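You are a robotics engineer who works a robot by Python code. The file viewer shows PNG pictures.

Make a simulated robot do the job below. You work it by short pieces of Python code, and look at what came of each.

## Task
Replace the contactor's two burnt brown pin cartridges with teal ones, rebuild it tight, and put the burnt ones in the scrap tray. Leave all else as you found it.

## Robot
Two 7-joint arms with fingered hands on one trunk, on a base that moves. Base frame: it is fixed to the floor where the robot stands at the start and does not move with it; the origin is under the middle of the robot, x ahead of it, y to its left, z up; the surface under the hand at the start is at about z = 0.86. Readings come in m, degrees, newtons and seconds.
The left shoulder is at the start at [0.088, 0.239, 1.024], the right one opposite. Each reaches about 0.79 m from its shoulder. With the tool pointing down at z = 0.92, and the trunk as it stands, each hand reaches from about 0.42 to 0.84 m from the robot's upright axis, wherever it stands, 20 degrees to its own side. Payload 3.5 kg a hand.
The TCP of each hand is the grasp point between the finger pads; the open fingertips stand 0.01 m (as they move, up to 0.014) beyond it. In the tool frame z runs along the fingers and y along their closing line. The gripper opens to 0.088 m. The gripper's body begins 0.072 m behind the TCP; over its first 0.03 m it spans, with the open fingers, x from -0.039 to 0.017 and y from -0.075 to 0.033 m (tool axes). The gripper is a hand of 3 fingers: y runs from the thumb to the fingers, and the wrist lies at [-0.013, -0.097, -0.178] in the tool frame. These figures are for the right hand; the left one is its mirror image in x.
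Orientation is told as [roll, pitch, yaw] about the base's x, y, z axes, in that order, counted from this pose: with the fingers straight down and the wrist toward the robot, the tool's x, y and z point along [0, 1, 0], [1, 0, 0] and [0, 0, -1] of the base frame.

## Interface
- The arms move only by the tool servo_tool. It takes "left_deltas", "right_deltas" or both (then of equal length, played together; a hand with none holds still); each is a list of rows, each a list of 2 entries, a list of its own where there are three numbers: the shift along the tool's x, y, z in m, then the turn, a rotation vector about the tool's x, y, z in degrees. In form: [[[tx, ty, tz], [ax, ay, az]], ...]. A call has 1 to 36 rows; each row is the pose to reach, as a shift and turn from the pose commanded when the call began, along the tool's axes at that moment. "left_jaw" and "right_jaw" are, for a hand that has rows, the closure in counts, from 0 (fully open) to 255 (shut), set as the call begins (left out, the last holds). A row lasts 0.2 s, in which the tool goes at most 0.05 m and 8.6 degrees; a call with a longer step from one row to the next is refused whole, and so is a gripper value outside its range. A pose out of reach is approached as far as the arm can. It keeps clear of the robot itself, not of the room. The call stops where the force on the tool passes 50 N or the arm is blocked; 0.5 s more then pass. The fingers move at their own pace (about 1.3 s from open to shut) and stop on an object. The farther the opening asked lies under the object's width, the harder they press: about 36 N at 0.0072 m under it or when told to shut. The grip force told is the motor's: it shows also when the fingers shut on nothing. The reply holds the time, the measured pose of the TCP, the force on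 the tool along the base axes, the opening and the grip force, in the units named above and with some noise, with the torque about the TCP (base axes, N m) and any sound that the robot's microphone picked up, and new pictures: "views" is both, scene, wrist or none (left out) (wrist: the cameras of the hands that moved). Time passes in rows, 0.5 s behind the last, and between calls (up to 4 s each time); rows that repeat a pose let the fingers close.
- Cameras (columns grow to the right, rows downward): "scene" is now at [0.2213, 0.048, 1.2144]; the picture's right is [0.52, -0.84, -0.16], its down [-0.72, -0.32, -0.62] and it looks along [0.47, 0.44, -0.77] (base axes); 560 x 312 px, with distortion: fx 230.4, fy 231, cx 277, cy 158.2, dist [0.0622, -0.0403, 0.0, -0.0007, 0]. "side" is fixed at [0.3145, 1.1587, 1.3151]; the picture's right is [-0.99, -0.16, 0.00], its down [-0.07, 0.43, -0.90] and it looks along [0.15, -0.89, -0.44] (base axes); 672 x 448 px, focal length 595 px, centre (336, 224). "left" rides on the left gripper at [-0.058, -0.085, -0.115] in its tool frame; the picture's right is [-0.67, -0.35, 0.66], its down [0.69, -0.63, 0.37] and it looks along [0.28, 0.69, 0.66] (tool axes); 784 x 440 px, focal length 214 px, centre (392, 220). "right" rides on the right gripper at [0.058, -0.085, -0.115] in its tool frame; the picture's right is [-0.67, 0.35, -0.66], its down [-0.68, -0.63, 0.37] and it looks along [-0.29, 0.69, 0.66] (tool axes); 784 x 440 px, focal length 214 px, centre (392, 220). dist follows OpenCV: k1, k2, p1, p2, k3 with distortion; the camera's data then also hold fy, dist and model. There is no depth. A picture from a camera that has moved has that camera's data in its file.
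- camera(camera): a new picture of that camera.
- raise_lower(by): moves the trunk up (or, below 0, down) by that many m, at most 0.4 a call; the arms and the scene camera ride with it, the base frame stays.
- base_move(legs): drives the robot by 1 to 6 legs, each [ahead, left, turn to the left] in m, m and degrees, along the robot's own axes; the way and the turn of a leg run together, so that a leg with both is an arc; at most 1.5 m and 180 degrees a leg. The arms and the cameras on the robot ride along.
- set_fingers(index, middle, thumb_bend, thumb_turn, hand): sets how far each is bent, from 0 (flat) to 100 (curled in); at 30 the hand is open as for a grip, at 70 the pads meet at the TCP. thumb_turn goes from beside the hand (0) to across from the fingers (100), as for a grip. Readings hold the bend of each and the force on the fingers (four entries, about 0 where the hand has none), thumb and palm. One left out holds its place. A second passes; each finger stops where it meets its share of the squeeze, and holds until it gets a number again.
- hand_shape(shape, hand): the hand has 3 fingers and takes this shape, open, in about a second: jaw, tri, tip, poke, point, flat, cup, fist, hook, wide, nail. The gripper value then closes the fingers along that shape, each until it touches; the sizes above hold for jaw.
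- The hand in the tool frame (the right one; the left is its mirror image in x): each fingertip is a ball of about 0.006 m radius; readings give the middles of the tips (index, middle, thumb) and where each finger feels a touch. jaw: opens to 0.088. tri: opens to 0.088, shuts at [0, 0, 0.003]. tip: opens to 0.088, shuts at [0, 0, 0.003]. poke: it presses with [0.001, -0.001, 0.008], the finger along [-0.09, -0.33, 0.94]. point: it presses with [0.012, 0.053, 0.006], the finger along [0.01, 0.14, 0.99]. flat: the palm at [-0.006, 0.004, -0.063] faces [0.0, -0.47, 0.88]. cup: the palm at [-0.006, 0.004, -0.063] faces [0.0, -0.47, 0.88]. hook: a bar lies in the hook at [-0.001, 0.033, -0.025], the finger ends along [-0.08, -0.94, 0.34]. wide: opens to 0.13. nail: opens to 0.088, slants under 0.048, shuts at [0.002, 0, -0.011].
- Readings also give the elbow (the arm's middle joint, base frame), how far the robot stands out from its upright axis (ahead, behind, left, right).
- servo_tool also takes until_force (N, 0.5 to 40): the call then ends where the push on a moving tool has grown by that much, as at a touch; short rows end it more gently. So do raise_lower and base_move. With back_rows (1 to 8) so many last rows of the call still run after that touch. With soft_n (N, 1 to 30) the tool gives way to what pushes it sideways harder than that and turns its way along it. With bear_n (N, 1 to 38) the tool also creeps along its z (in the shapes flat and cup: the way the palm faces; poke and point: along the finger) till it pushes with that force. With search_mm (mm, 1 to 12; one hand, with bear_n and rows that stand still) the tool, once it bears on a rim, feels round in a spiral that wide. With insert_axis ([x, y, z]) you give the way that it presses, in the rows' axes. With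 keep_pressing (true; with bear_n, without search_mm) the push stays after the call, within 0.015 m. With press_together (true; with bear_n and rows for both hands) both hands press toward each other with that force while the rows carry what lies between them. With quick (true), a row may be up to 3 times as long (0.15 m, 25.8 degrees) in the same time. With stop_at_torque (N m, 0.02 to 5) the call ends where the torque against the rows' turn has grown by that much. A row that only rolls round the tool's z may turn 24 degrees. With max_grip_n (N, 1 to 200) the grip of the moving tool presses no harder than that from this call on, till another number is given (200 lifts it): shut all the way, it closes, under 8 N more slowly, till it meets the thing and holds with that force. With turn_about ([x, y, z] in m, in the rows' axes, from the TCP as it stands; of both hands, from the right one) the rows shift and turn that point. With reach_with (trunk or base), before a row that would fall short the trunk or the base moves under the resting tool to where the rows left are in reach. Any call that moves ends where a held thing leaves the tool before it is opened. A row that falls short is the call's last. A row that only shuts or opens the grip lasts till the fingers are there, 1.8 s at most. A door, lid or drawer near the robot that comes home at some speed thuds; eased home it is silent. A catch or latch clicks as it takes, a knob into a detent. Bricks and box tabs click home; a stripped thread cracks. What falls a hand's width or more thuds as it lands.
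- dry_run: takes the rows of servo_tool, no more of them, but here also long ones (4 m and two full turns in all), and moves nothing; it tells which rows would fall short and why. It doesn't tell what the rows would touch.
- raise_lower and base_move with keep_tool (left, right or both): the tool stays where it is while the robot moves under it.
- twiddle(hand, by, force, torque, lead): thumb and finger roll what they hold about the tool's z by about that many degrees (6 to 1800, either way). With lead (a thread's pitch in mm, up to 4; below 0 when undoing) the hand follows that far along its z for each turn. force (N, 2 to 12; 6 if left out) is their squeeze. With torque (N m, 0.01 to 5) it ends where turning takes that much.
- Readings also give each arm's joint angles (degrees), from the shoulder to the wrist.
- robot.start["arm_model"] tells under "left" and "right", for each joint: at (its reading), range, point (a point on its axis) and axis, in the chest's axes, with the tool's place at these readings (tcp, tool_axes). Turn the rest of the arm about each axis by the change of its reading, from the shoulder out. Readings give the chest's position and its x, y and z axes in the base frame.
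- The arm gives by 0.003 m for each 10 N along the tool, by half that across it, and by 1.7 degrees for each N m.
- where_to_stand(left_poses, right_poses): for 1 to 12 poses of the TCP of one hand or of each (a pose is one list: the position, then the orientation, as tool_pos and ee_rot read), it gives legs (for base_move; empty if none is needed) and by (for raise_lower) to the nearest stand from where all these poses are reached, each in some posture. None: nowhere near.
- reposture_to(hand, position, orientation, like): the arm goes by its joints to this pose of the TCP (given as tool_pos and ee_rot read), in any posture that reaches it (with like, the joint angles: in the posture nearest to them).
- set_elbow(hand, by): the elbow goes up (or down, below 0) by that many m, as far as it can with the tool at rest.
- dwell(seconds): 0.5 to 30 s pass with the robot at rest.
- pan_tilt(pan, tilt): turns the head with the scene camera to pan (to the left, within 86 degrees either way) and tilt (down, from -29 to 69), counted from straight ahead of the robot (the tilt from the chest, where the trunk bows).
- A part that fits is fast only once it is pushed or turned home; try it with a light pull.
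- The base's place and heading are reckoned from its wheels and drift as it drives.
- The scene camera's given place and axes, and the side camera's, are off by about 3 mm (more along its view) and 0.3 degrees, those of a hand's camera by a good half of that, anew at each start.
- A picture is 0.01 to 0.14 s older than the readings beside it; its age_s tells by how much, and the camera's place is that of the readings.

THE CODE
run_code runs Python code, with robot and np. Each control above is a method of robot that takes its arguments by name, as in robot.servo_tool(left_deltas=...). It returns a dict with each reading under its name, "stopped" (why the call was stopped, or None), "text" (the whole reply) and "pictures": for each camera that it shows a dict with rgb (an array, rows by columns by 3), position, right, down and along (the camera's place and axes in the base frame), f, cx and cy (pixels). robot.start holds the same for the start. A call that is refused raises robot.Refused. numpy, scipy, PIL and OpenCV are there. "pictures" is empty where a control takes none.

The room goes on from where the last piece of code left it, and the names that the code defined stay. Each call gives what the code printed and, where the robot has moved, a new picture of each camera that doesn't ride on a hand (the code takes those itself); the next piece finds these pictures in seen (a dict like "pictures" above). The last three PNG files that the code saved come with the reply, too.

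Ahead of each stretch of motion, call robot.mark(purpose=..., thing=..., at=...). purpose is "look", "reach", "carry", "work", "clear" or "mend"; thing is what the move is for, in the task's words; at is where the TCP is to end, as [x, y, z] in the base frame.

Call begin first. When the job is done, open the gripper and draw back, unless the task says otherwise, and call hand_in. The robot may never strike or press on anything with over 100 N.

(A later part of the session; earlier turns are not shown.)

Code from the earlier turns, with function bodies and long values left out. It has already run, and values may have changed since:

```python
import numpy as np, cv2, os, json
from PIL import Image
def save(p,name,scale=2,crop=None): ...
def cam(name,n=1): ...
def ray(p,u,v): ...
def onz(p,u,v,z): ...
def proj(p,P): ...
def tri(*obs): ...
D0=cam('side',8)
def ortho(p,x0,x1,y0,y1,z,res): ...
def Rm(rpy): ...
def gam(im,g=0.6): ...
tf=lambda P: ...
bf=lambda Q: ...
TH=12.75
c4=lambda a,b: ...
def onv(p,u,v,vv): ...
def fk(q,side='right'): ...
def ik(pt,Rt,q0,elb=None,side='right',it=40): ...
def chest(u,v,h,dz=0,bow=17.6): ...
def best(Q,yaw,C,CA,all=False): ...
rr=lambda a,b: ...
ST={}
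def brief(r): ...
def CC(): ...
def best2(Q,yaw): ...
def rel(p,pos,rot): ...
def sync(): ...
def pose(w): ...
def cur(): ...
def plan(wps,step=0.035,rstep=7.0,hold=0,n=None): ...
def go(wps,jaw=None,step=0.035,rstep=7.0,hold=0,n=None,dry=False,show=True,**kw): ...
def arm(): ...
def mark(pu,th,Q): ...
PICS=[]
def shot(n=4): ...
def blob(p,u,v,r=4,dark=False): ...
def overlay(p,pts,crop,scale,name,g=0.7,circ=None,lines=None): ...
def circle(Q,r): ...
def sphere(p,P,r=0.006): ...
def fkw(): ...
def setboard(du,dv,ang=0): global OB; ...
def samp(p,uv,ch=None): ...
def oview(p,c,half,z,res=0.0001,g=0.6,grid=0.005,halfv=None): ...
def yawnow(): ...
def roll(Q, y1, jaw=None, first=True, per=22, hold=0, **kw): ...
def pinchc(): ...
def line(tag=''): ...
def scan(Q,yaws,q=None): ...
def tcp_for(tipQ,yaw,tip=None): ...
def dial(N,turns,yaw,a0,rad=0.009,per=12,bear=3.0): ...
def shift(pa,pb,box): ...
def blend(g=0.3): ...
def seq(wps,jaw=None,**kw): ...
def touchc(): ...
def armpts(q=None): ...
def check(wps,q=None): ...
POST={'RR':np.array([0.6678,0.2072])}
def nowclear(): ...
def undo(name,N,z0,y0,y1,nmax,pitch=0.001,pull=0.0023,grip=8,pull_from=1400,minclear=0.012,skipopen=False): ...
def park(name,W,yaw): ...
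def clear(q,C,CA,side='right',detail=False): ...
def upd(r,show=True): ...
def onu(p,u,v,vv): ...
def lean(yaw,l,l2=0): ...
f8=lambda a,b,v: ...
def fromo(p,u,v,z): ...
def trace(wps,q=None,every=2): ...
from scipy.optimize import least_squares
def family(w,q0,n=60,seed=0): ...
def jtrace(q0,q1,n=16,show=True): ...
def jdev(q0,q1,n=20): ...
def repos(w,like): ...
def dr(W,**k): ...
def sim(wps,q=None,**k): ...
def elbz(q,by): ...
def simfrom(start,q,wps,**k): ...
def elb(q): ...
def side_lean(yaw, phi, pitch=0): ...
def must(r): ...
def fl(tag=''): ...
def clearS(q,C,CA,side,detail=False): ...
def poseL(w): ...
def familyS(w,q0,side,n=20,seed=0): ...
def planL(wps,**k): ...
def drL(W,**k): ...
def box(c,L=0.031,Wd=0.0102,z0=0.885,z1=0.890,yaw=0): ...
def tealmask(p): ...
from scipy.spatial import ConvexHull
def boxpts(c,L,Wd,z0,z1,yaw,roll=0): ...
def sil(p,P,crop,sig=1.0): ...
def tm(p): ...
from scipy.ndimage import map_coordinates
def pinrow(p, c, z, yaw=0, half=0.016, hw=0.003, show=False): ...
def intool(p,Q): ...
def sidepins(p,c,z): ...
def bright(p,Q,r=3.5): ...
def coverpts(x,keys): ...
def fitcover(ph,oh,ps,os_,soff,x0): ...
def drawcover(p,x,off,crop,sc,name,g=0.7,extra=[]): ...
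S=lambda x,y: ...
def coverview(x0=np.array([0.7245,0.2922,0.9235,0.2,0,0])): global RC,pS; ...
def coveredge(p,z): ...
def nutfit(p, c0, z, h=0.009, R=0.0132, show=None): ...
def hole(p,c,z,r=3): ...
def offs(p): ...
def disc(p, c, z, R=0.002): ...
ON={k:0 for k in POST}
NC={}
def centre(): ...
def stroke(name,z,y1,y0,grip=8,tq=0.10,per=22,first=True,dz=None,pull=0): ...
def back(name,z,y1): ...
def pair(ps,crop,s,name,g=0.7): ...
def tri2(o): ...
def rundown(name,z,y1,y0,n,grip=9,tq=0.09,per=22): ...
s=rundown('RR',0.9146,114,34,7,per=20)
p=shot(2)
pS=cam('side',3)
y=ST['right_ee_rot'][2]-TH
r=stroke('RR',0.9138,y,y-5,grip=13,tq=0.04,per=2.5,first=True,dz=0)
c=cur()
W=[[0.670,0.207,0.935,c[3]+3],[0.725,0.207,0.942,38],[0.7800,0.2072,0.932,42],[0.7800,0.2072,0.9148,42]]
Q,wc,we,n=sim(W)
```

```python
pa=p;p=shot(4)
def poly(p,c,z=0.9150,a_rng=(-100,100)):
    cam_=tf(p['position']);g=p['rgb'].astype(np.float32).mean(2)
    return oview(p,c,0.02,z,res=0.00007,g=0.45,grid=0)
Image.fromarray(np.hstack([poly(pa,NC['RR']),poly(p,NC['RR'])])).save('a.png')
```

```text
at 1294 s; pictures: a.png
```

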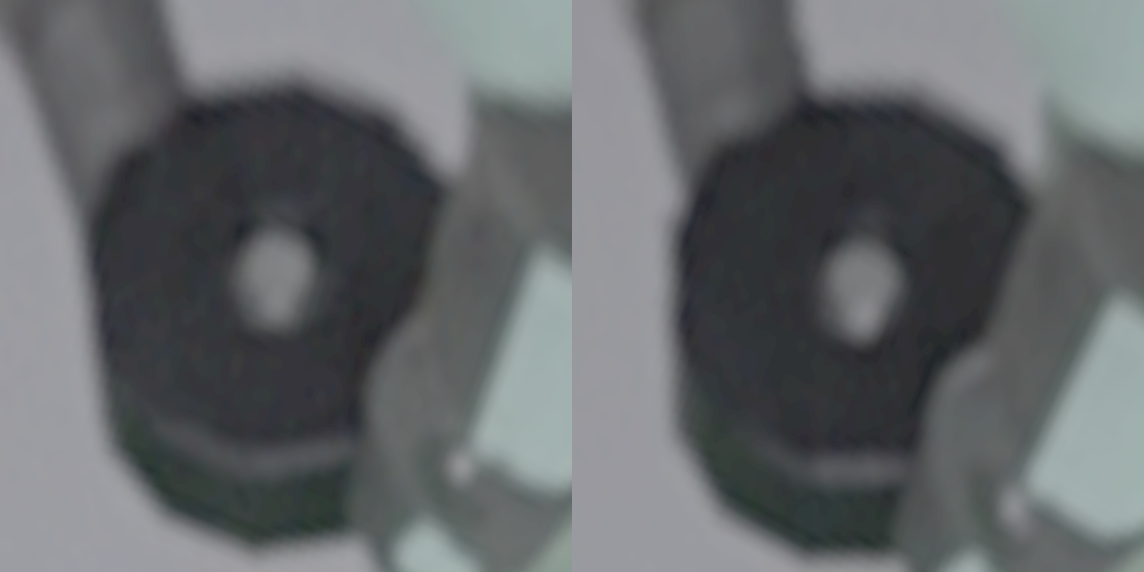

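```python
print(r['text'][-900:])
def silh(p,c,z=0.915,H=0.008,N=12):
    g=p['rgb'].astype(np.float32).mean(2);x0=proj(p,bf([*c,z-H/2]))
    E=[]
    for a in np.radians(np.arange(0,360,2.0)):
        rr=np.arange(10,27,0.1);e=np.array([np.cos(a),np.sin(a)]);X=x0-0.5+rr[:,None]*e
        m=map_coordinates(g,[X[:,1],X[:,0]],order=3);lo=np.median(m[:20])
        k=np.argmax(m>lo+14)
        if k<8 or k>len(rr)-25: continue
        hi=m[k+15:k+25].mean();lo2=m[max(0,k-25):max(1,k-12)].mean()
        if hi<48 or abs(m[k+15]-m[k+24])>9: continue
        k2=k-8+np.argmax(m[k-8:]>(lo2+hi)/2);E.append(x0+rr[k2]*e)
    E=np.array(E,np.float32)
    def res(x):
        a=np.radians(x[2]+np.arange(N)*360/N);P=np.c_[x[0]+x[3]*np.cos(a),x[1]+x[3]*np.sin(a)]
        U=proj(p,bf(np.vstack([np.c_[P,np.full(N,z)],np.c_[P,np.full(N,z-x[4])]])))
        hl=U[ConvexHull(U).vertices];d=np.roll(hl,-1,0)-hl;n=np.c_[d[:,1],-d[:,0]];n/=np.linalg.norm(n,axis=1)[:,None]
        return np.r_[((E[:,None,:]-hl[None])*n[None]).sum(2).max(1),(x[3]-0.0130)*500,(x[4]-H)*300]
    best=None
    for ph in (0,7.5,15,22.5):
        s=least_squares(res,[c[0],c[1],ph,0.013,H],x_scale=[1e-3,1e-3,5,1e-3,1e-3],loss='cauchy',f_scale=0.2)
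        if best is None or s.cost<best.cost: best=s
    x=best.x;return round(x[2]%(360/N),1),x[:2].round(4),round(x[3],4),round(x[4],4),len(E),round(best.cost,2)
from scipy.spatial import ConvexHull
print(silh(pa,NC['RR']),silh(p,NC['RR']))
for i in range(len(PICS)-26,len(PICS)):
    pos=tf(PICS[i]['position'])
    if abs(pos[2]-1.03)<0.004:
        tcp=pos[:2]
        for nm in ('LR','LW','RW','RR'):
            if abs(np.linalg.norm(tcp-POST[nm])-0.103)<0.004 and np.linalg.norm(proj(PICS[i],bf([*POST[nm],0.915]))-[382,260])<12:
                try: print(i,nm,silh(PICS[i],POST[nm]))
                except Exception as e: print(i,nm,'fail')
```

```text
6]
right_ee_rot: [0.0, 0.0, 42.2]
right_ft_force: [2.1, 1.5, 0.0]
right_wrist_torque: [0.02, -0.01, 0.15]
right_gripper_width: 0.0203
right_grip_force: 13.4
right_shape: tip
right_bend: [60.0, 100.0, 60.0, 100.0]
right_finger forces: [14.1, 0.1, 0.1, 0.1, 11.9, 0.0]
right_fingertips: [[0.0002, 0.0162, 0.0032], [-0.0064, -0.0008, -0.0488], [-0.0011, -0.0173, 0.0021]]
right_touch: [[-0.0008, 0.0128, 0.0035], -, [-0.0016, -0.0131, 0.0016]]
right_joint angles: [98.5, 104.8, -78.1, 114.9, 94.2, -73.5, 79.6]
right_elbow: [0.5233, -0.0154, 1.1139]
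right joints allow a turn about the tool's z of: [70.0, -110.0]
trunk travel left (down, up): [-0.114, 0.34]
robot x, y, heading: [-0.0171, 0.0762, 59.9]
stands out: [0.587, 0.258, 0.603, 0.59]
chest position: [0.012, 0.134, 1.0254]
chest axes: [[0.4775, 0.8247, -0.3031], [-0.8654, 0.5011, 0.0001], [0.152, 0.2622, 0.953]]
head pan, tilt: [-50.0, 30.0]
(np.float64(23.4), array([0.6672, 0.2075]), np.float64(0.0152), np.float64(0.0033), 28, np.float64(0.5)) (np.float64(15.0), array([0.6673, 0.2068]), np.float64(0.0147), np.float64(0.0053), 32, np.float64(0.29))
129 LR (np.float64(3.7), array([0.6694, 0.3818]), np.float64(0.0144), np.float64(0.008), 26, np.float64(0.5))
130 LR (np.float64(5.7), array([0.6723, 0.3786]), np.float64(0.015), np.float64(0.0079), 28, np.float64(0.5))
131 LR (np.float64(18.7), array([0.6712, 0.3789]), np.float64(0.0153), np.float64(0.0086), 43, np.float64(1.11))
132 LR (np.float64(4.9), array([0.6716, 0.3795]), np.float64(0.0153), np.float64(0.0074), 40, np.float64(0.72))
133 LR (np.float64(27.2), array([0.6703, 0.3787]), np.float64(0.0149), np.float64(0.008), 43, np.float64(0.76))
134 LR (np.float64(2.8), array([0.6684, 0.3769]), np.float64(0.0146), np.float64(0.0078), 42, np.float64(0.93))
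135 LR (np.float64(29.6), array([0.6698, 0.3777]), np.float64(0.0138), np.float64(0.008), 31, np.float64(0.14))
136 LR (np.float64(28.4), array([0.6701, 0.3779]), np.float64(0.0139), np.float64(0.0081), 34, np.float64(0.16))
137 LR (np.float64(24.8), array([0.6692, 0.3769]), np.float64(0.0138), np.float64(0.0081), 34, np.float64(0.24))
141 LW (np.float64(23.0), array([0.7842, 0.3787]), np.float64(0.0142), np.float64(0.008), 15, np.float64(0.07))
142 LW (np.float64(26.2), array([0.7801, 0.3764]), np.float64(0.0147), np.float64(0.0052), 29, np.float64(0.41))
143 LW (np.float64(22.5), array([0.781 , 0.3765]), np.float64(0.0149), np.float64(0.0066), 29, np.float64(0.57))
144 LW (np.float64(24.0), array([0.779 , 0.3783]), np.float64(0.0144), np.float64(0.0077), 29, np.float64(0.51))
145 LW (np.float64(3.9), array([0.7775, 0.378 ]), np.float64(0.0148), np.float64(0.0069), 24, np.float64(0.37))
149 RR (np.float64(6.8), array([0.672 , 0.2108]), np.float64(0.0133), np.float64(0.0079), 31, np.float64(0.95))
150 RR (np.float64(22.9), array([0.6709, 0.2068]), np.float64(0.0143), np.float64(0.0081), 11, np.float64(0.19))
151 RR (np.float64(25.7), array([0.6727, 0.2058]), np.float64(0.0131), np.float64(0.0079), 9, np.float64(0.22))
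152 RR (np.float64(23.4), array([0.6694, 0.2056]), np.float64(0.0131), np.float64(0.0081), 5, np.float64(0.11))
153 RR (np.float64(22.1), array([0.6683, 0.2061]), np.float64(0.0134), np.float64(0.0081), 18, np.float64(0.44))
154 RR (np.float64(15.4), array([0.6675, 0.2068]), np.float64(0.0148), np.float64(0.0055), 37, np.float64(0.45))
at 1294 s; pictures: none, as the robot has not moved
```

```python
y=cur()[3]
r=stroke('RR',0.9138,y,y-6,grip=17,tq=0.05,per=2.0,first=True,dz=0)
p=shot(4);print(silh(p,NC['RR']),ST['right_touch'])
save(gam(p['rgb'],0.6),'a.png',6,[330,200,460,320])
```

```text
RR 1703 t 1295.5 [0.6689 0.2072 0.9145] 24 F [3.3 0.4 0. ] w 0.0199 g 17.0 tz 0.21 c [0.6691 0.2067] tz_ 0.0023 0.023
(np.float64(9.1), array([0.6679, 0.2076]), np.float64(0.0142), np.float64(0.0071), 47, np.float64(0.98)) [[-0.0007, 0.0124, 0.0031], None, [-0.0003, -0.0124, 0.0015]]
at 1296 s; pictures: scene, side, a.png
```

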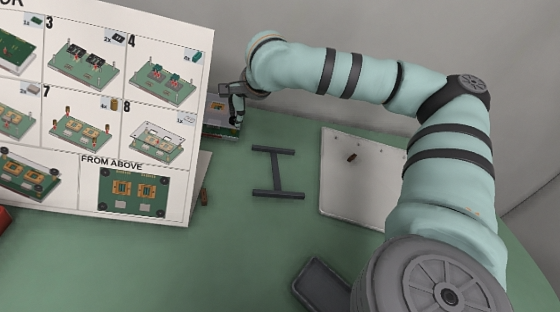

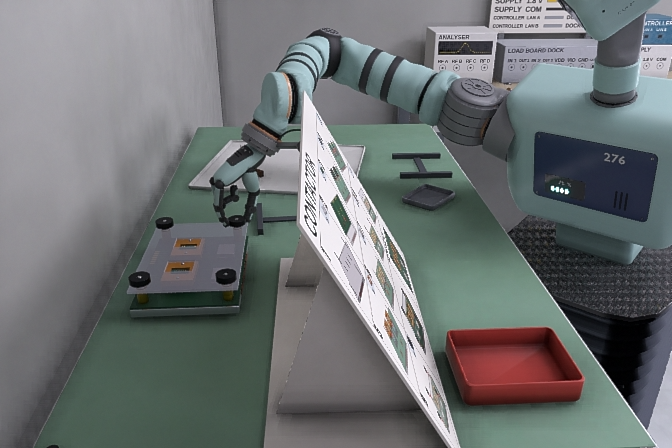

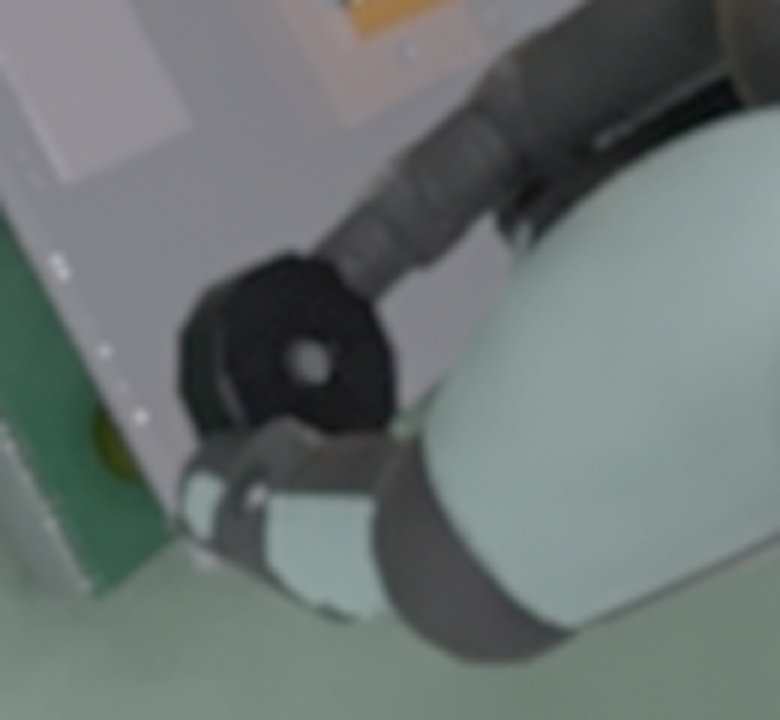

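```python
c=cur()
W=[[0.671,0.208,0.935,32],[0.69,0.26,0.946,66],[0.675,0.35,0.942,98],[0.6685,0.3768,0.930,104],[0.6685,0.3768,0.9148,104]]
Q,wc,we,n=sim(W);print(Q[::3].round(),Q[-1].round(),wc,we,n);print(dr(W))
C,CA=CC();print([round(clear(q,C,CA),3) for q in Q])
```

```text
[[100. 104. -77. 114.  96. -77.  83.]
 [100. 104. -76. 108. 103. -69.  57.]
 [ 99.  97. -75.  96. 117. -65.  26.]
 [ 98.  87. -72.  83. 132. -70.   1.]
 [ 99.  74. -69.  67. 141. -80. -16.]] [ 98.  69. -69.  63. 142. -80. -21.] 0.02354680342761761 3.1103475707295807e-07 15
(15, 'every row is in reach')
[np.float64(0.024), np.float64(0.026), np.float64(0.033), np.float64(0.038), np.float64(0.043), np.float64(0.047), np.float64(0.051), np.float64(0.055), np.float64(0.058), np.float64(0.059), np.float64(0.06), np.float64(0.063), np.float64(0.068), np.float64(0.075), np.float64(0.08)]
at 1296 s; pictures: scene, side
```

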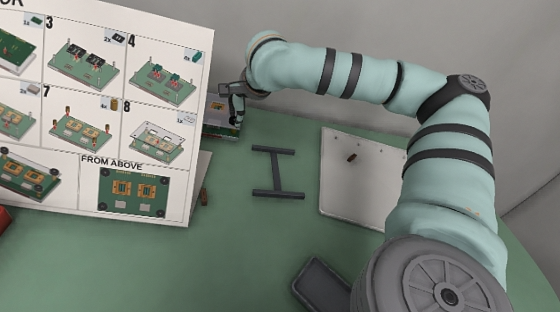

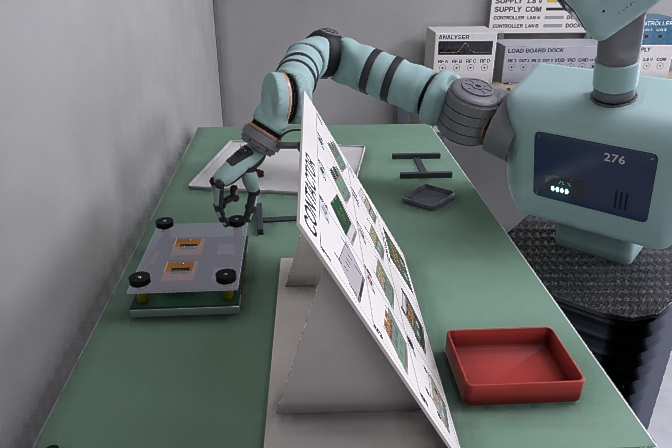

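```python
mark('clear','nut on the near right post',[0.671,0.208,0.935])
must(seq([None,[c[0]+0.0003,c[1],0.919,c[3]+3]],jaw=142))
mark('reach','nut on the near left post',[0.6685,0.3768,0.9148])
W=[[0.671,0.208,0.935,34],[0.69,0.26,0.946,68],[0.675,0.35,0.942,102],[0.6685,0.3768,0.930,110]]
must(go(W))
p=shot(2);tc=tf(ST['right_tool_pos']);d=disc(p,NC['LR'],0.9152);print(d,tc,intool(p,[*d,0.9152]))
save(gam(p['rgb'],0.6),'a.png',6,[330,200,460,320])
```

```text
t 1300.7 uvz [0.6687 0.3749 0.9328] rot 0.3 0.0 110.0 F [0.3 0.6 0.7] tq [-0.01, 0.02, 0.0] w 0.0394 g 0.0 ff [0.0, 0.0, 0.1, 0.0, 0.0, 0.0]
    {"right joints allow a turn about the tool's z of": [170.0, -20.0]}
    q [98.7, 67.3, -66.4, 58.8, 146.7, -88.2, -24.6] elbow [0.549 0.053 1.069] clear fore2 0.079 trunk -0.114
[0.6678 0.3782] [0.6687 0.3749 0.9328] [-0.0004  0.0035  0.0176]
at 1301 s; pictures: scene, side, a.png
```

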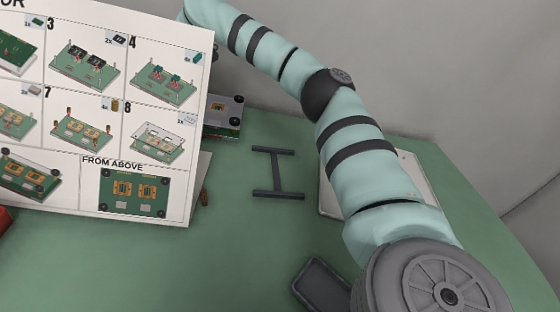

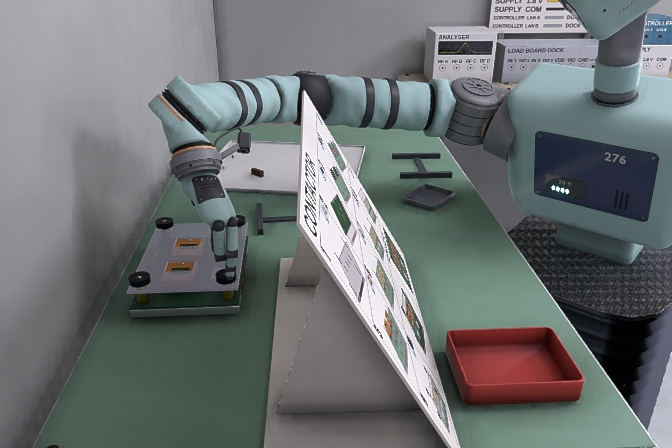

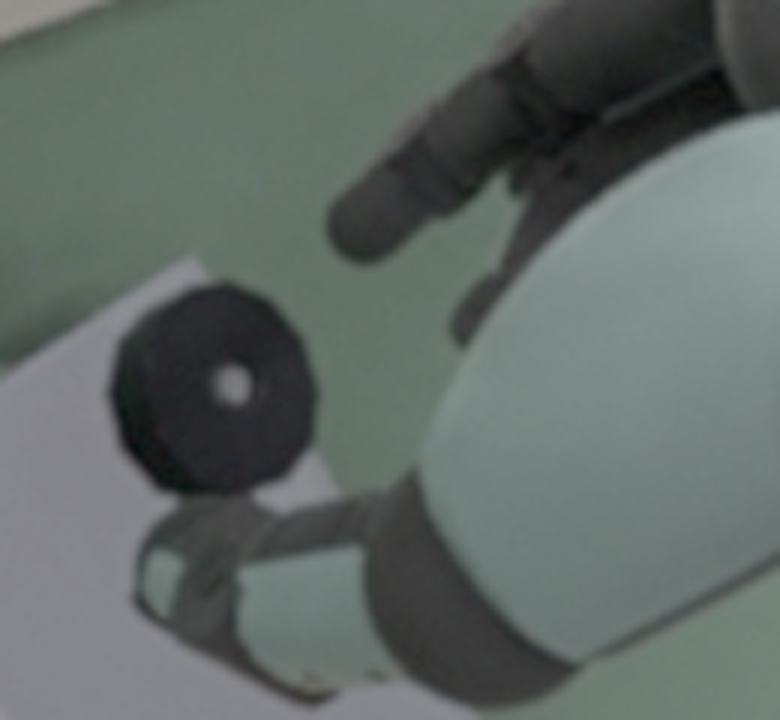

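```python
sync();NC['LR']=np.array([0.6682,0.3772])
print(silh(p,NC['LR']))
must(go([[0.6682,0.3772,0.925,110],[0.6682,0.3772,0.9145,110]],step=0.008,show=False));line()
mark('work','nut on the near left post',[0.668,0.377,0.9145])
def snug(name,z,y1,y0,grip=16,tq=0.185):
    must(seq([None],jaw=255,max_grip_n=grip))
    for i in range(2):
        if ST['right_grip_force']>grip-2: break
        must(seq([None,None],jaw=255,max_grip_n=grip))
    line();print(ST['right_touch'])
    return stroke(name,z,y1,y0,grip=grip,tq=tq,per=3.0,first=False,dz=0)
r=snug('LR',0.9145,110,80)
p=shot(4);print(silh(p,NC['LR']),ST['right_touch'])
```

```text
(np.float64(25.3), array([0.6676, 0.3783]), np.float64(0.0138), np.float64(0.008), 70, np.float64(0.23))
 t 1301.7 [0.669  0.3786 0.9127] [-0.3, -0.3] 109.8 F [ 0.2 -0.   1.1] tz -0.04 w 0.0394 g 0.0 pc [0.6687 0.3786 0.9096]
 t 1303.7 [0.668  0.379  0.9141] [-0.3, -0.4] 109.8 F [-0.5  1.2  9.3] tz -0.09 w 0.0095 g 16.2 pc [0.6685 0.3774 0.9109]
Traceback (most recent call last):
  File "code228", line 12, in <module>
    r=snug('LR',0.9145,110,80)
  File "code228", line 10, in snug
    line();print(ST['right_touch'])
                 ~~^^^^^^^^^^^^^^^
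KeyError: 'right_touch'
at 1304 s; pictures: scene, side
```

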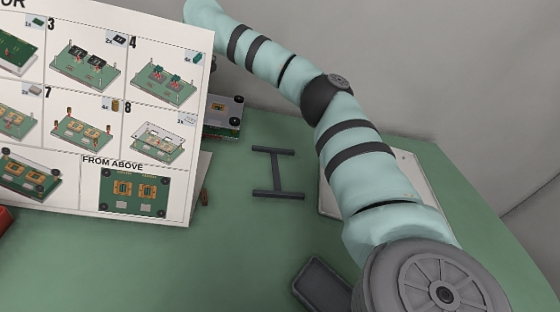

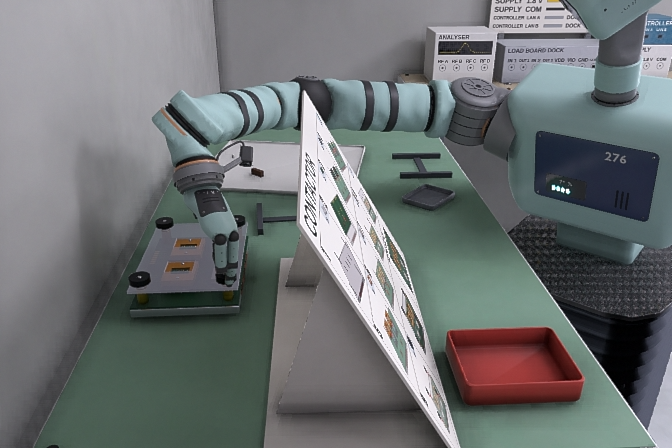

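```python
print({k:v for k,v in ST.items() if not k.startswith('left')and k not in('text','pictures')})
p=shot(3);pS=cam('side',3)
save(gam(p['rgb'],0.6),'a.png',6,[330,200,460,320]);pair([D0,pS],[200,245,260,315],8,'b.png')
```

```text
{'stopped': None, 't': 1303.7, 'right_tool_pos': [0.5679, 0.5171, 0.9141], 'right_ee_rot': [-0.3, -0.4, 122.6], 'right_ft_force': [-0.8, 1.1, 9.3], 'right_wrist_torque': [0.11, 0.11, -0.09], 'right_gripper_width': 0.0095, 'right_grip_force': 16.2, 'right_shape': 'tip', 'right_bend': [64.0, 98.0, 63.0, 100.0], 'right_finger forces': [0.0, 0.0, 0.0, 0.0, 0.0, 0.0], 'right_fingertips': [[0.0009, 0.0111, 0.0038], [-0.0074, -0.0024, -0.0458], [-0.0007, -0.0145, 0.0026]], 'right_joint angles': [96.3, 67.1, -65.7, 60.1, 144.7, -84.8, -26.4], 'right_elbow': [0.5308, 0.1689, 1.0625], 'trunk travel left (down, up)': [-0.114, 0.34], 'robot x, y, heading': [-0.0171, 0.0762, 59.9], 'stands out': [0.706, 0.258, 0.604, 0.488], 'chest position': [0.0118, 0.1338, 1.0269], 'chest axes': [[0.4781, 0.8251, -0.301], [-0.8654, 0.5012, -0.0008], [0.1502, 0.2609, 0.9536]], 'head pan, tilt': [-50.0, 30.0], "right joints allow a turn about the tool's z of": [170.0, -30.0], 'fingers rolled': -310.0, 'strokes': 6, 'stopped in row 7 (right hand)': "the force on the tool changed by as much as was asked; the commanded pose now lies on the row's line, as far along as the tool got", 'stopped in row 3 (right hand)': "the force on the tool changed by as much as was asked; the commanded pose now lies on the row's line, as far along as the tool got", 'stopped in row 6 (right hand)': "the force on the tool changed by as much as was asked; the commanded pose now lies on the row's line, as far along as the tool got", 'stopped in row 9 (right hand)': "the force on the tool changed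 by as much as was asked; the commanded pose now lies on the row's line, as far along as the tool got", 'stopped in row 12 (right hand)': "the force on the tool changed by as much as was asked; the commanded pose now lies on the row's line, as far along as the tool got", 'stopped in row 13 (right hand)': "the force on the tool changed by as much as was asked; the commanded pose now lies on the row's line, as far along as the tool got", 'heard': 'thud', 'stopped in row 4 (right hand)': 'the torque grew by the amount asked; the commanded pose is now the measured one', 'stopped in row 10 (right hand)': "the force on the tool changed by as much as was asked; the commanded pose now lies on the row's line, as far along as the tool got", 'stopped in row 11 (right hand)': "the force on the tool changed by as much as was asked; the commanded pose now lies on the row's line, as far along as the tool got", 'stopped in row 8 (right hand)': "the force on the tool changed by as much as was asked; the commanded pose now lies on the row's line, as far along as the tool got", 'stopped in row 14 (right hand)': "the force on the tool changed by as much as was asked; the commanded pose now lies on the row's line, as far along as the tool got", 'stopped in row 5 (right hand)': 'the torque grew by the amount asked; the commanded pose is now the measured one', 'right_mean force': [-0.29, 0.01, 2.53]}
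at 1304 s; pictures: a.png, b.png
```

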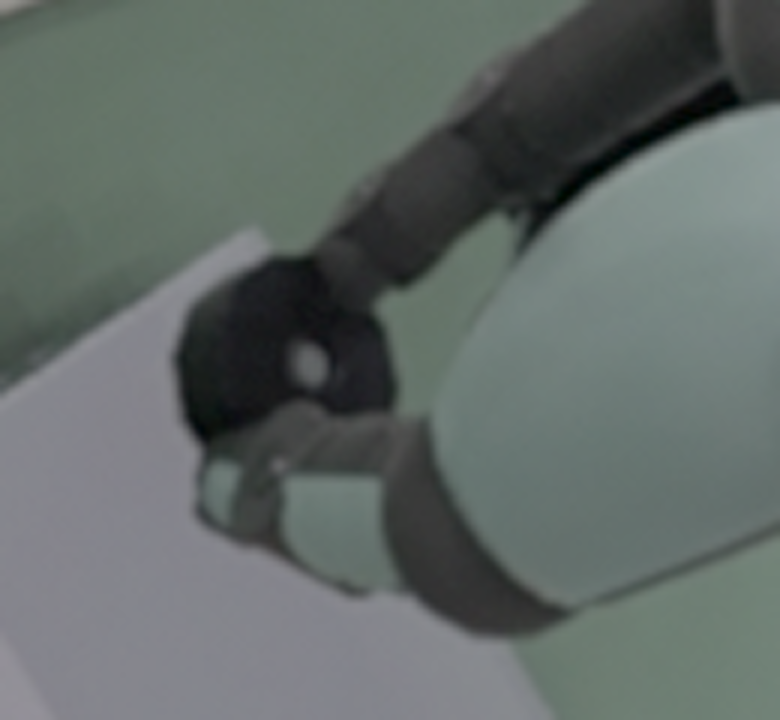

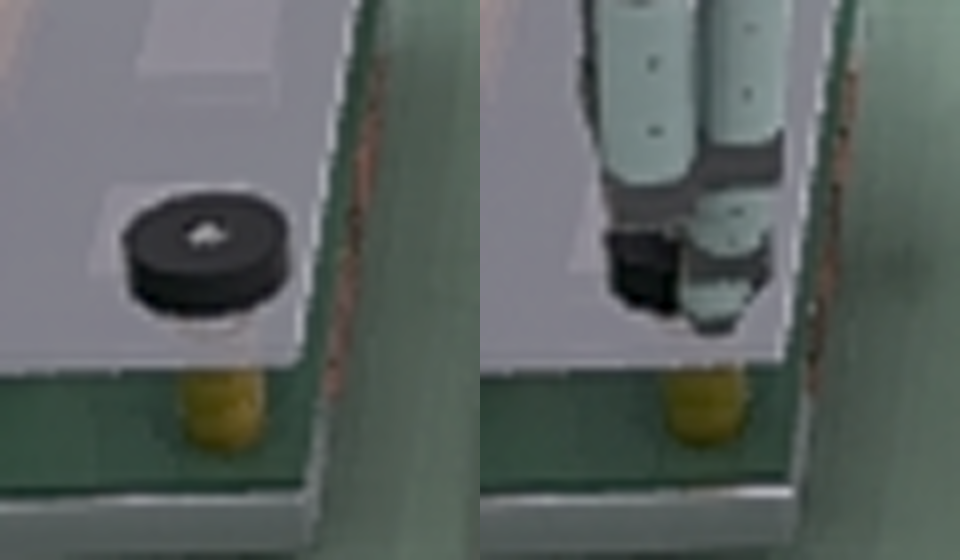

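```python
mark('mend','nut on the near left post',[0.668,0.377,0.9145])
must(seq([None],jaw=146));line()
p=shot(3);print(silh(p,NC['LR']),disc(p,NC['LR'],0.9152),tf(ST['right_tool_pos']),ST['right_finger forces'])
save(gam(p['rgb'],0.6),'a.png',6,[330,200,460,320])
```

```text
t 1306.1 [0.6681 0.3793 0.9144] [-0.3, -0.3] 109.8 F [-0.3  1.   0.2] tz -0.01 w 0.0364 g 0.0 pc [0.6679 0.3784 0.9116]
(np.float64(18.1), array([0.6683, 0.3793]), np.float64(0.0139), np.float64(0.0081), 64, np.float64(0.31)) [0.6686 0.3793] [0.6681 0.3793 0.9144] [0.0, 0.0, 0.0, 0.0, 0.0, 0.1]
at 1306 s; pictures: scene, side, a.png
```

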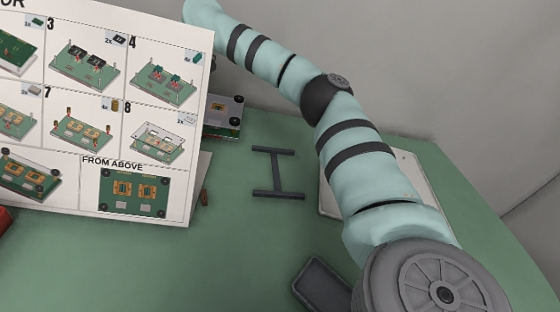

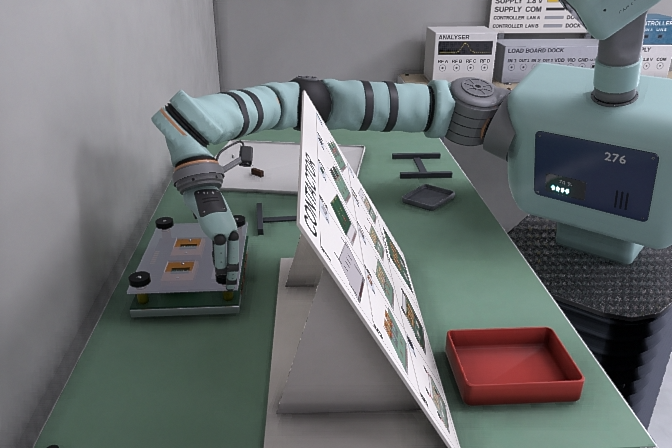

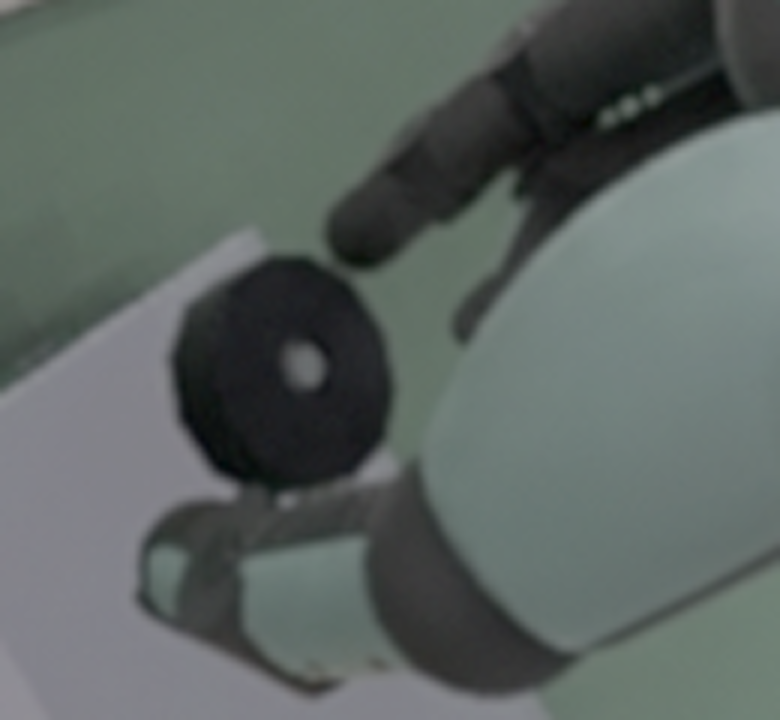

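```python
sync();NC['LR']=np.array([0.6683,0.3787])
def snug(name,z,y0,tq=0.18,grip=13):
    must(seq([None],jaw=255,max_grip_n=9))
    for i in range(2):
        if ST['right_grip_force']>8: break
        must(seq([None],jaw=255,max_grip_n=9))
    line();print(ST.get('right_touch'))
    assert ST['right_gripper_width']>0.016
    return stroke(name,z,cur()[3],y0,grip=grip,tq=tq,per=3.0,first=False,dz=0)
mark('work','nut on the near left post',[0.668,0.378,0.914])
r=snug('LR',0.9138,78)
p=shot(4);print(silh(p,NC['LR']),ST.get('right_touch'))
save(gam(p['rgb'],0.6),'a.png',6,[330,200,460,320])
```

```text
t 1307.6 [0.6682 0.3791 0.9145] [-0.3, -0.3] 109.8 F [1.  0.2 0.4] tz -0.04 w 0.019 g 9.3 pc [0.6682 0.3775 0.9112]
[[-0.0005, 0.0126, 0.0038], None, [-0.0003, -0.0132, 0.0031]]
LR 1873 t 1310.8 [0.6692 0.378  0.9133] 79 F [-0.6  0.5  1.9] w 0.0195 g 13.1 tz 0.13 c [0.6688 0.3774] tz_ 0.003 0.036
(np.float64(25.5), array([0.6673, 0.3771]), np.float64(0.0144), np.float64(0.0059), 47, np.float64(0.83)) [[0.0002, 0.0117, 0.0037], None, [0.0004, -0.013, 0.0022]]
at 1311 s; pictures: scene, side, a.png
```

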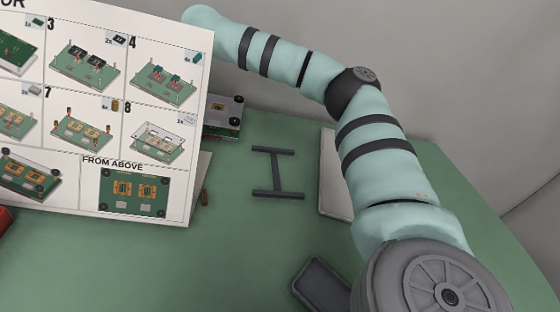

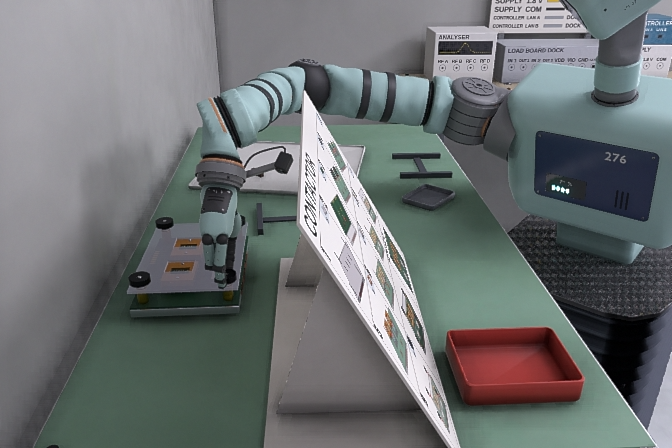

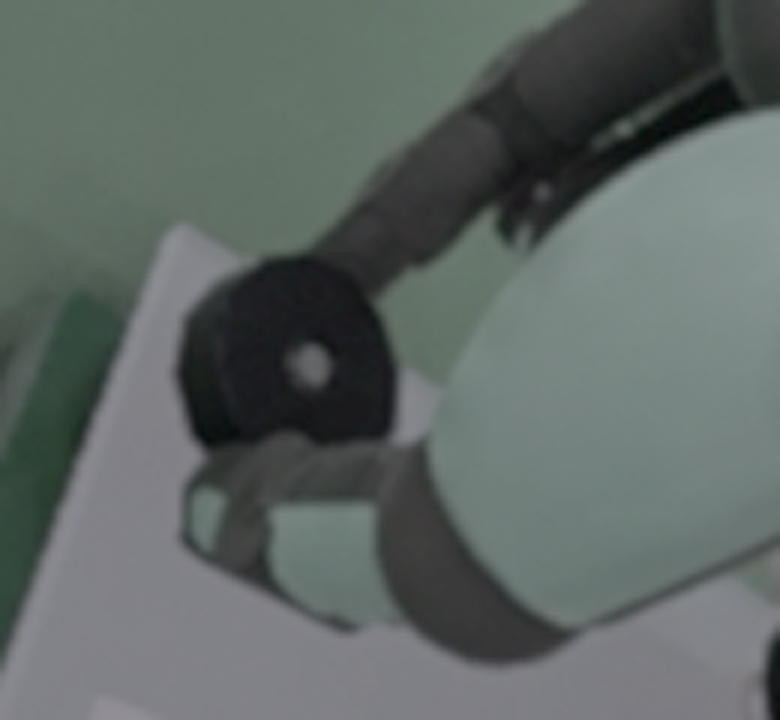

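```python
y=cur()[3]
r=stroke('LR',0.9138,y,y-8,grip=17,tq=0.07,per=2.0,first=True,dz=0)
p=shot(4);print(silh(p,NC['LR']),ST.get('right_touch'))
save(gam(p['rgb'],0.6),'a.png',6,[330,200,460,320])
```

```text
LR 1881 t 1312.4 [0.6685 0.3772 0.9126] 70 F [1.  0.3 1.8] w 0.0164 g 17.0 tz -0.05 c [0.6674 0.3771] tz_ 0.002 0.021
(np.float64(4.0), array([0.6692, 0.3795]), np.float64(0.0137), np.float64(0.007), 41, np.float64(1.16)) [[0.0039, 0.0127, 0.0028], None, [-0.0018, -0.0137, 0.0013]]
at 1313 s; pictures: scene, side, a.png
```

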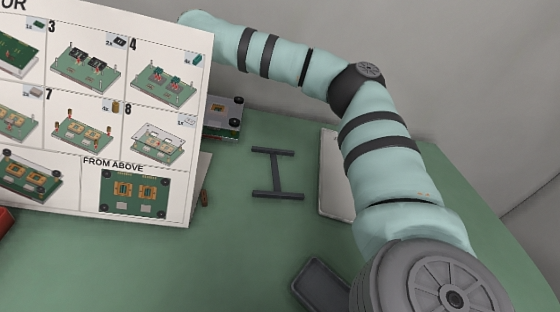

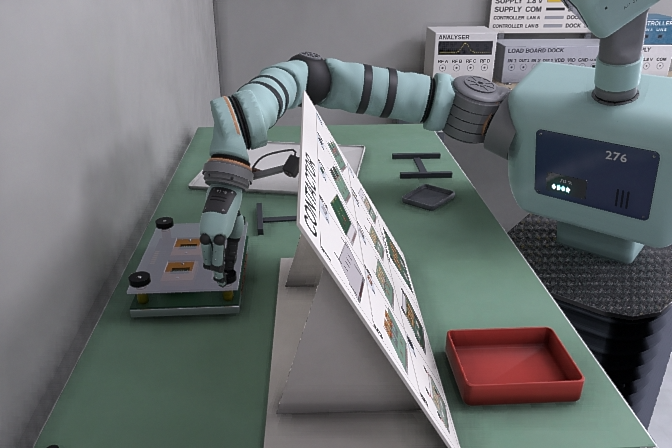

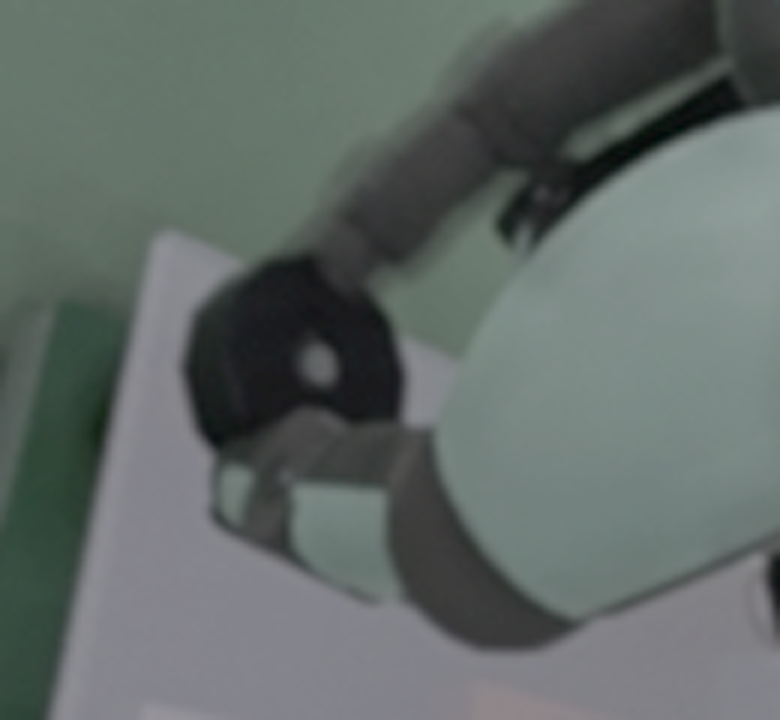

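```python
mark('mend','nut on the near left post',[0.668,0.378,0.914])
r=roll([*NC['LR'],0.9140],108,jaw=146,per=20,max_grip_n=9);blend();line()
p=shot(4);print(silh(p,NC['LR']),disc(p,NC['LR'],0.9152),tf(ST['right_tool_pos']),cur())
save(gam(p['rgb'],0.6),'a.png',6,[330,200,460,320])
```

```text
t 1314.8 [0.668  0.3769 0.9122] [-0.1, -0.1] 108.2 F [-0.4 -0.7  0.7] tz -0.01 w 0.0388 g 0.0 pc [0.6678 0.3767 0.9093]
(np.float64(14.8), array([0.668, 0.378]), np.float64(0.0138), np.float64(0.0084), 74, np.float64(0.39)) [0.6681 0.378 ] [0.668  0.3769 0.9122] [  0.6681   0.3776   0.9135 108.0525]
at 1315 s; pictures: scene, side, a.png
```

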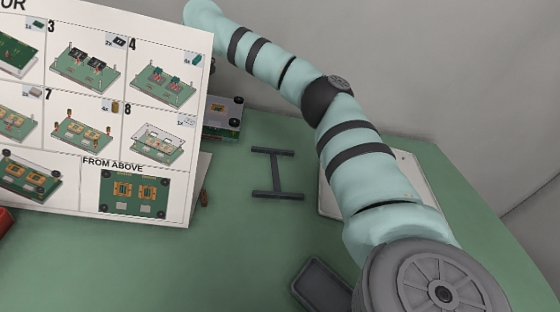

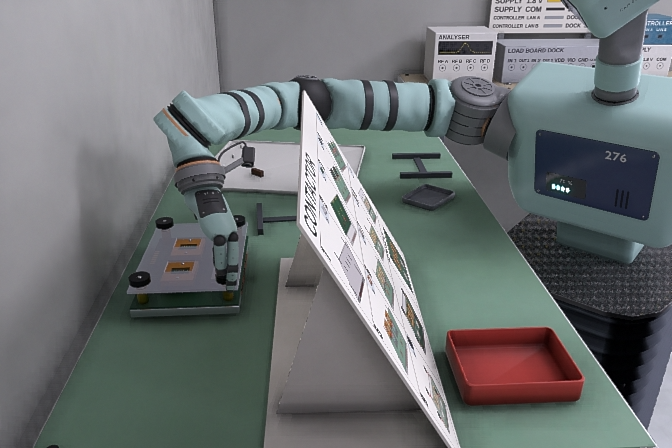

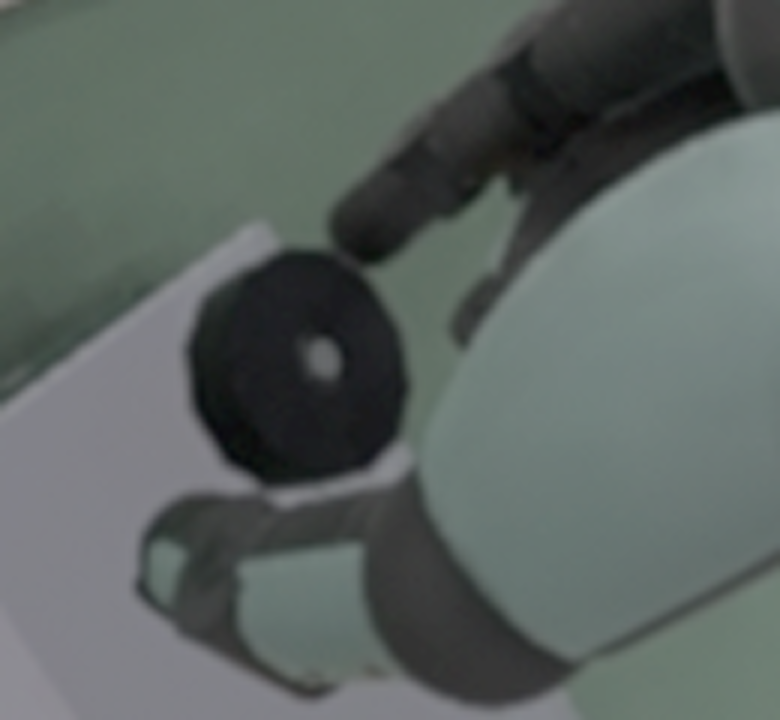

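```python
mark('work','nut on the near left post',[0.668,0.378,0.914])
r=snug('LR',0.9135,74,tq=0.17,grip=11)
p=shot(4);print(silh(p,NC['LR']),ST.get('right_touch'))
save(gam(p['rgb'],0.6),'a.png',6,[330,200,460,320])
```

```text
t 1316.8 [0.6671 0.3777 0.9135] [-0.1, 0.2] 108.2 F [-1.6  1.4  1.1] tz 0.03 w 0.0093 g 9.2 pc [0.6693 0.376  0.91  ]
[[-0.0001, 0.0111, 0.0051], None, [-0.0022, -0.0145, 0.0039]]
Traceback (most recent call last):
  File "code234", line 2, in <module>
    r=snug('LR',0.9135,74,tq=0.17,grip=11)
  File "code231", line 8, in snug
    assert ST['right_gripper_width']>0.016
           ^^^^^^^^^^^^^^^^^^^^^^^^^^^^^^^
AssertionError
at 1317 s; pictures: scene, side
```

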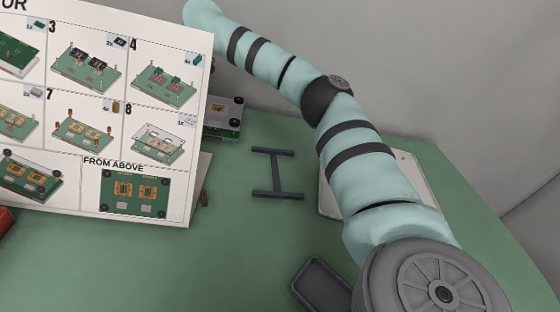

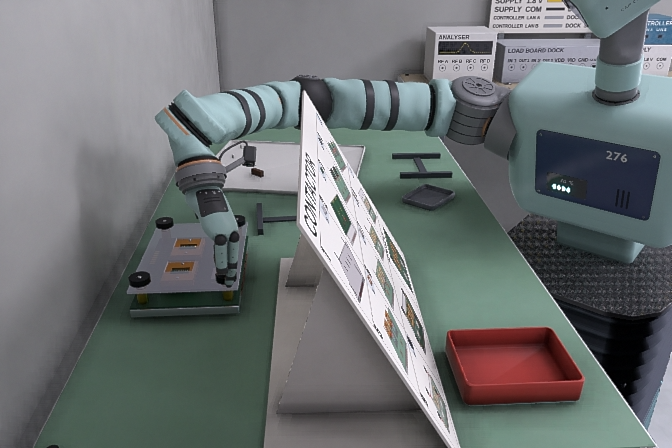

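```python
mark('mend','nut on the near left post',[0.668,0.378,0.914])
r=roll([*NC['LR'],0.9140],121,jaw=146,per=20,max_grip_n=9);blend();line()
p=shot(4);ph=silh(p,NC['LR']);print(ph,disc(p,NC['LR'],0.9152),tf(ST['right_tool_pos']),cur())
save(gam(p['rgb'],0.6),'a.png',6,[330,200,460,320])
```

```text
t 1319.8 [0.6671 0.378  0.9136] [0.1, 0.1] 120.8 F [ 0.3 -0.1  1.2] tz 0.0 w 0.0352 g 0.2 pc [0.6673 0.3781 0.9103]
(np.float64(6.9), array([0.668 , 0.3793]), np.float64(0.0137), np.float64(0.0087), 68, np.float64(0.36)) [0.668  0.3791] [0.6671 0.378  0.9136] [  0.6678   0.378    0.9139 120.9475]
at 1320 s; pictures: scene, side, a.png
```

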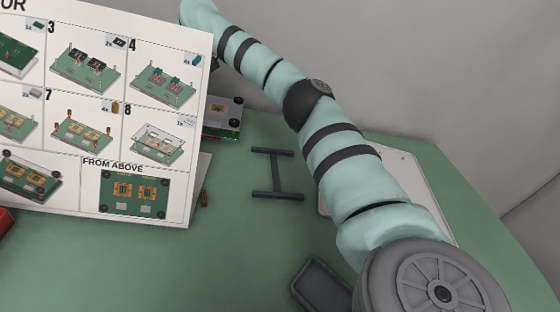

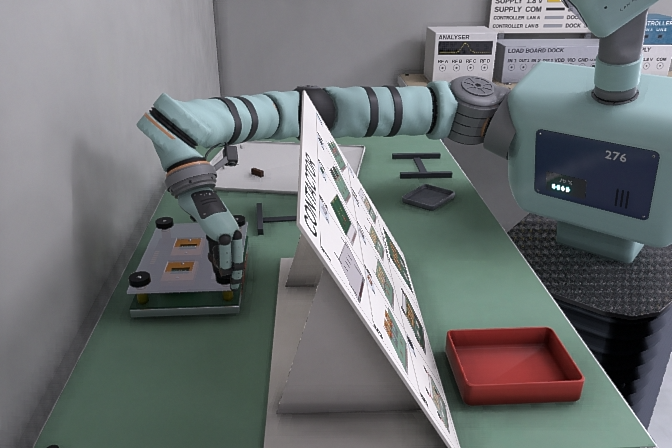

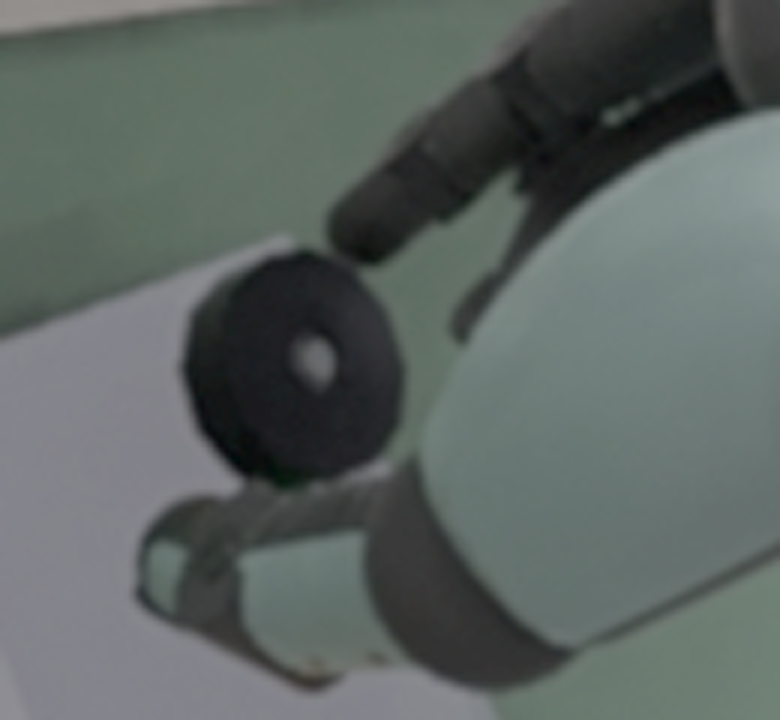

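```python
sync();NC['LR']=np.array([0.6677,0.3783])
mark('work','nut on the near left post',[0.668,0.378,0.914])
must(seq([[*NC['LR'],0.9143,112]]))
must(seq([None],jaw=255,max_grip_n=9));line();print(ST.get('right_touch'))
p=shot(2);print(silh(p,NC['LR']))
def creep(name,z,dy,grip,n,tmax=0.17):
    for i in range(n):
        if ST['right_gripper_width']<0.0145: print('sunk');return
        y=cur()[3];rows=[[*NC[name],z,y-dy/2],[*NC[name],z,y-dy],[*NC[name],z,y-dy],[*NC[name],z,y-dy]]
        r=seq(rows,jaw=255,max_grip_n=grip,stop_at_torque=0.15);ON[name]+=dy
        p=shot(2);s=silh(p,NC[name])
        print(ST['t'],round(ST['right_ee_rot'][2]-TH,1),'tz',ST['right_wrist_torque'][2],'w',ST['right_gripper_width'],'g',ST['right_grip_force'],'ph',s[0],s[-2:],ST.get('right_touch'),tf(ST['right_ft_force']).round(1))
        if r['stopped'] or ST['right_wrist_torque'][2]>=tmax: return
creep('LR',0.9143,7,9,5)
```

```text
t 1321.7 [0.6685 0.379  0.9134] [0.0, -0.2] 112.3 F [-0.6 -0.7 -0.7] tz 0.04 w 0.0162 g 9.2 pc [0.6687 0.3779 0.9113]
[[-0.0001, 0.0119, 0.0028], None, [-0.0004, -0.0138, 0.0021]]
(np.float64(6.1), array([0.6675, 0.3781]), np.float64(0.0139), np.float64(0.0049), 61, np.float64(0.99))
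1323.0 105.3 tz 0.01 w 0.0129 g 8.6 ph 5.9 (61, np.float64(0.81)) [[0.0001, 0.0111, 0.0042], None, [-0.002, -0.0148, 0.0018]] [-1.4  2.6  0.8]
sunk
at 1323 s; pictures: scene, side
```

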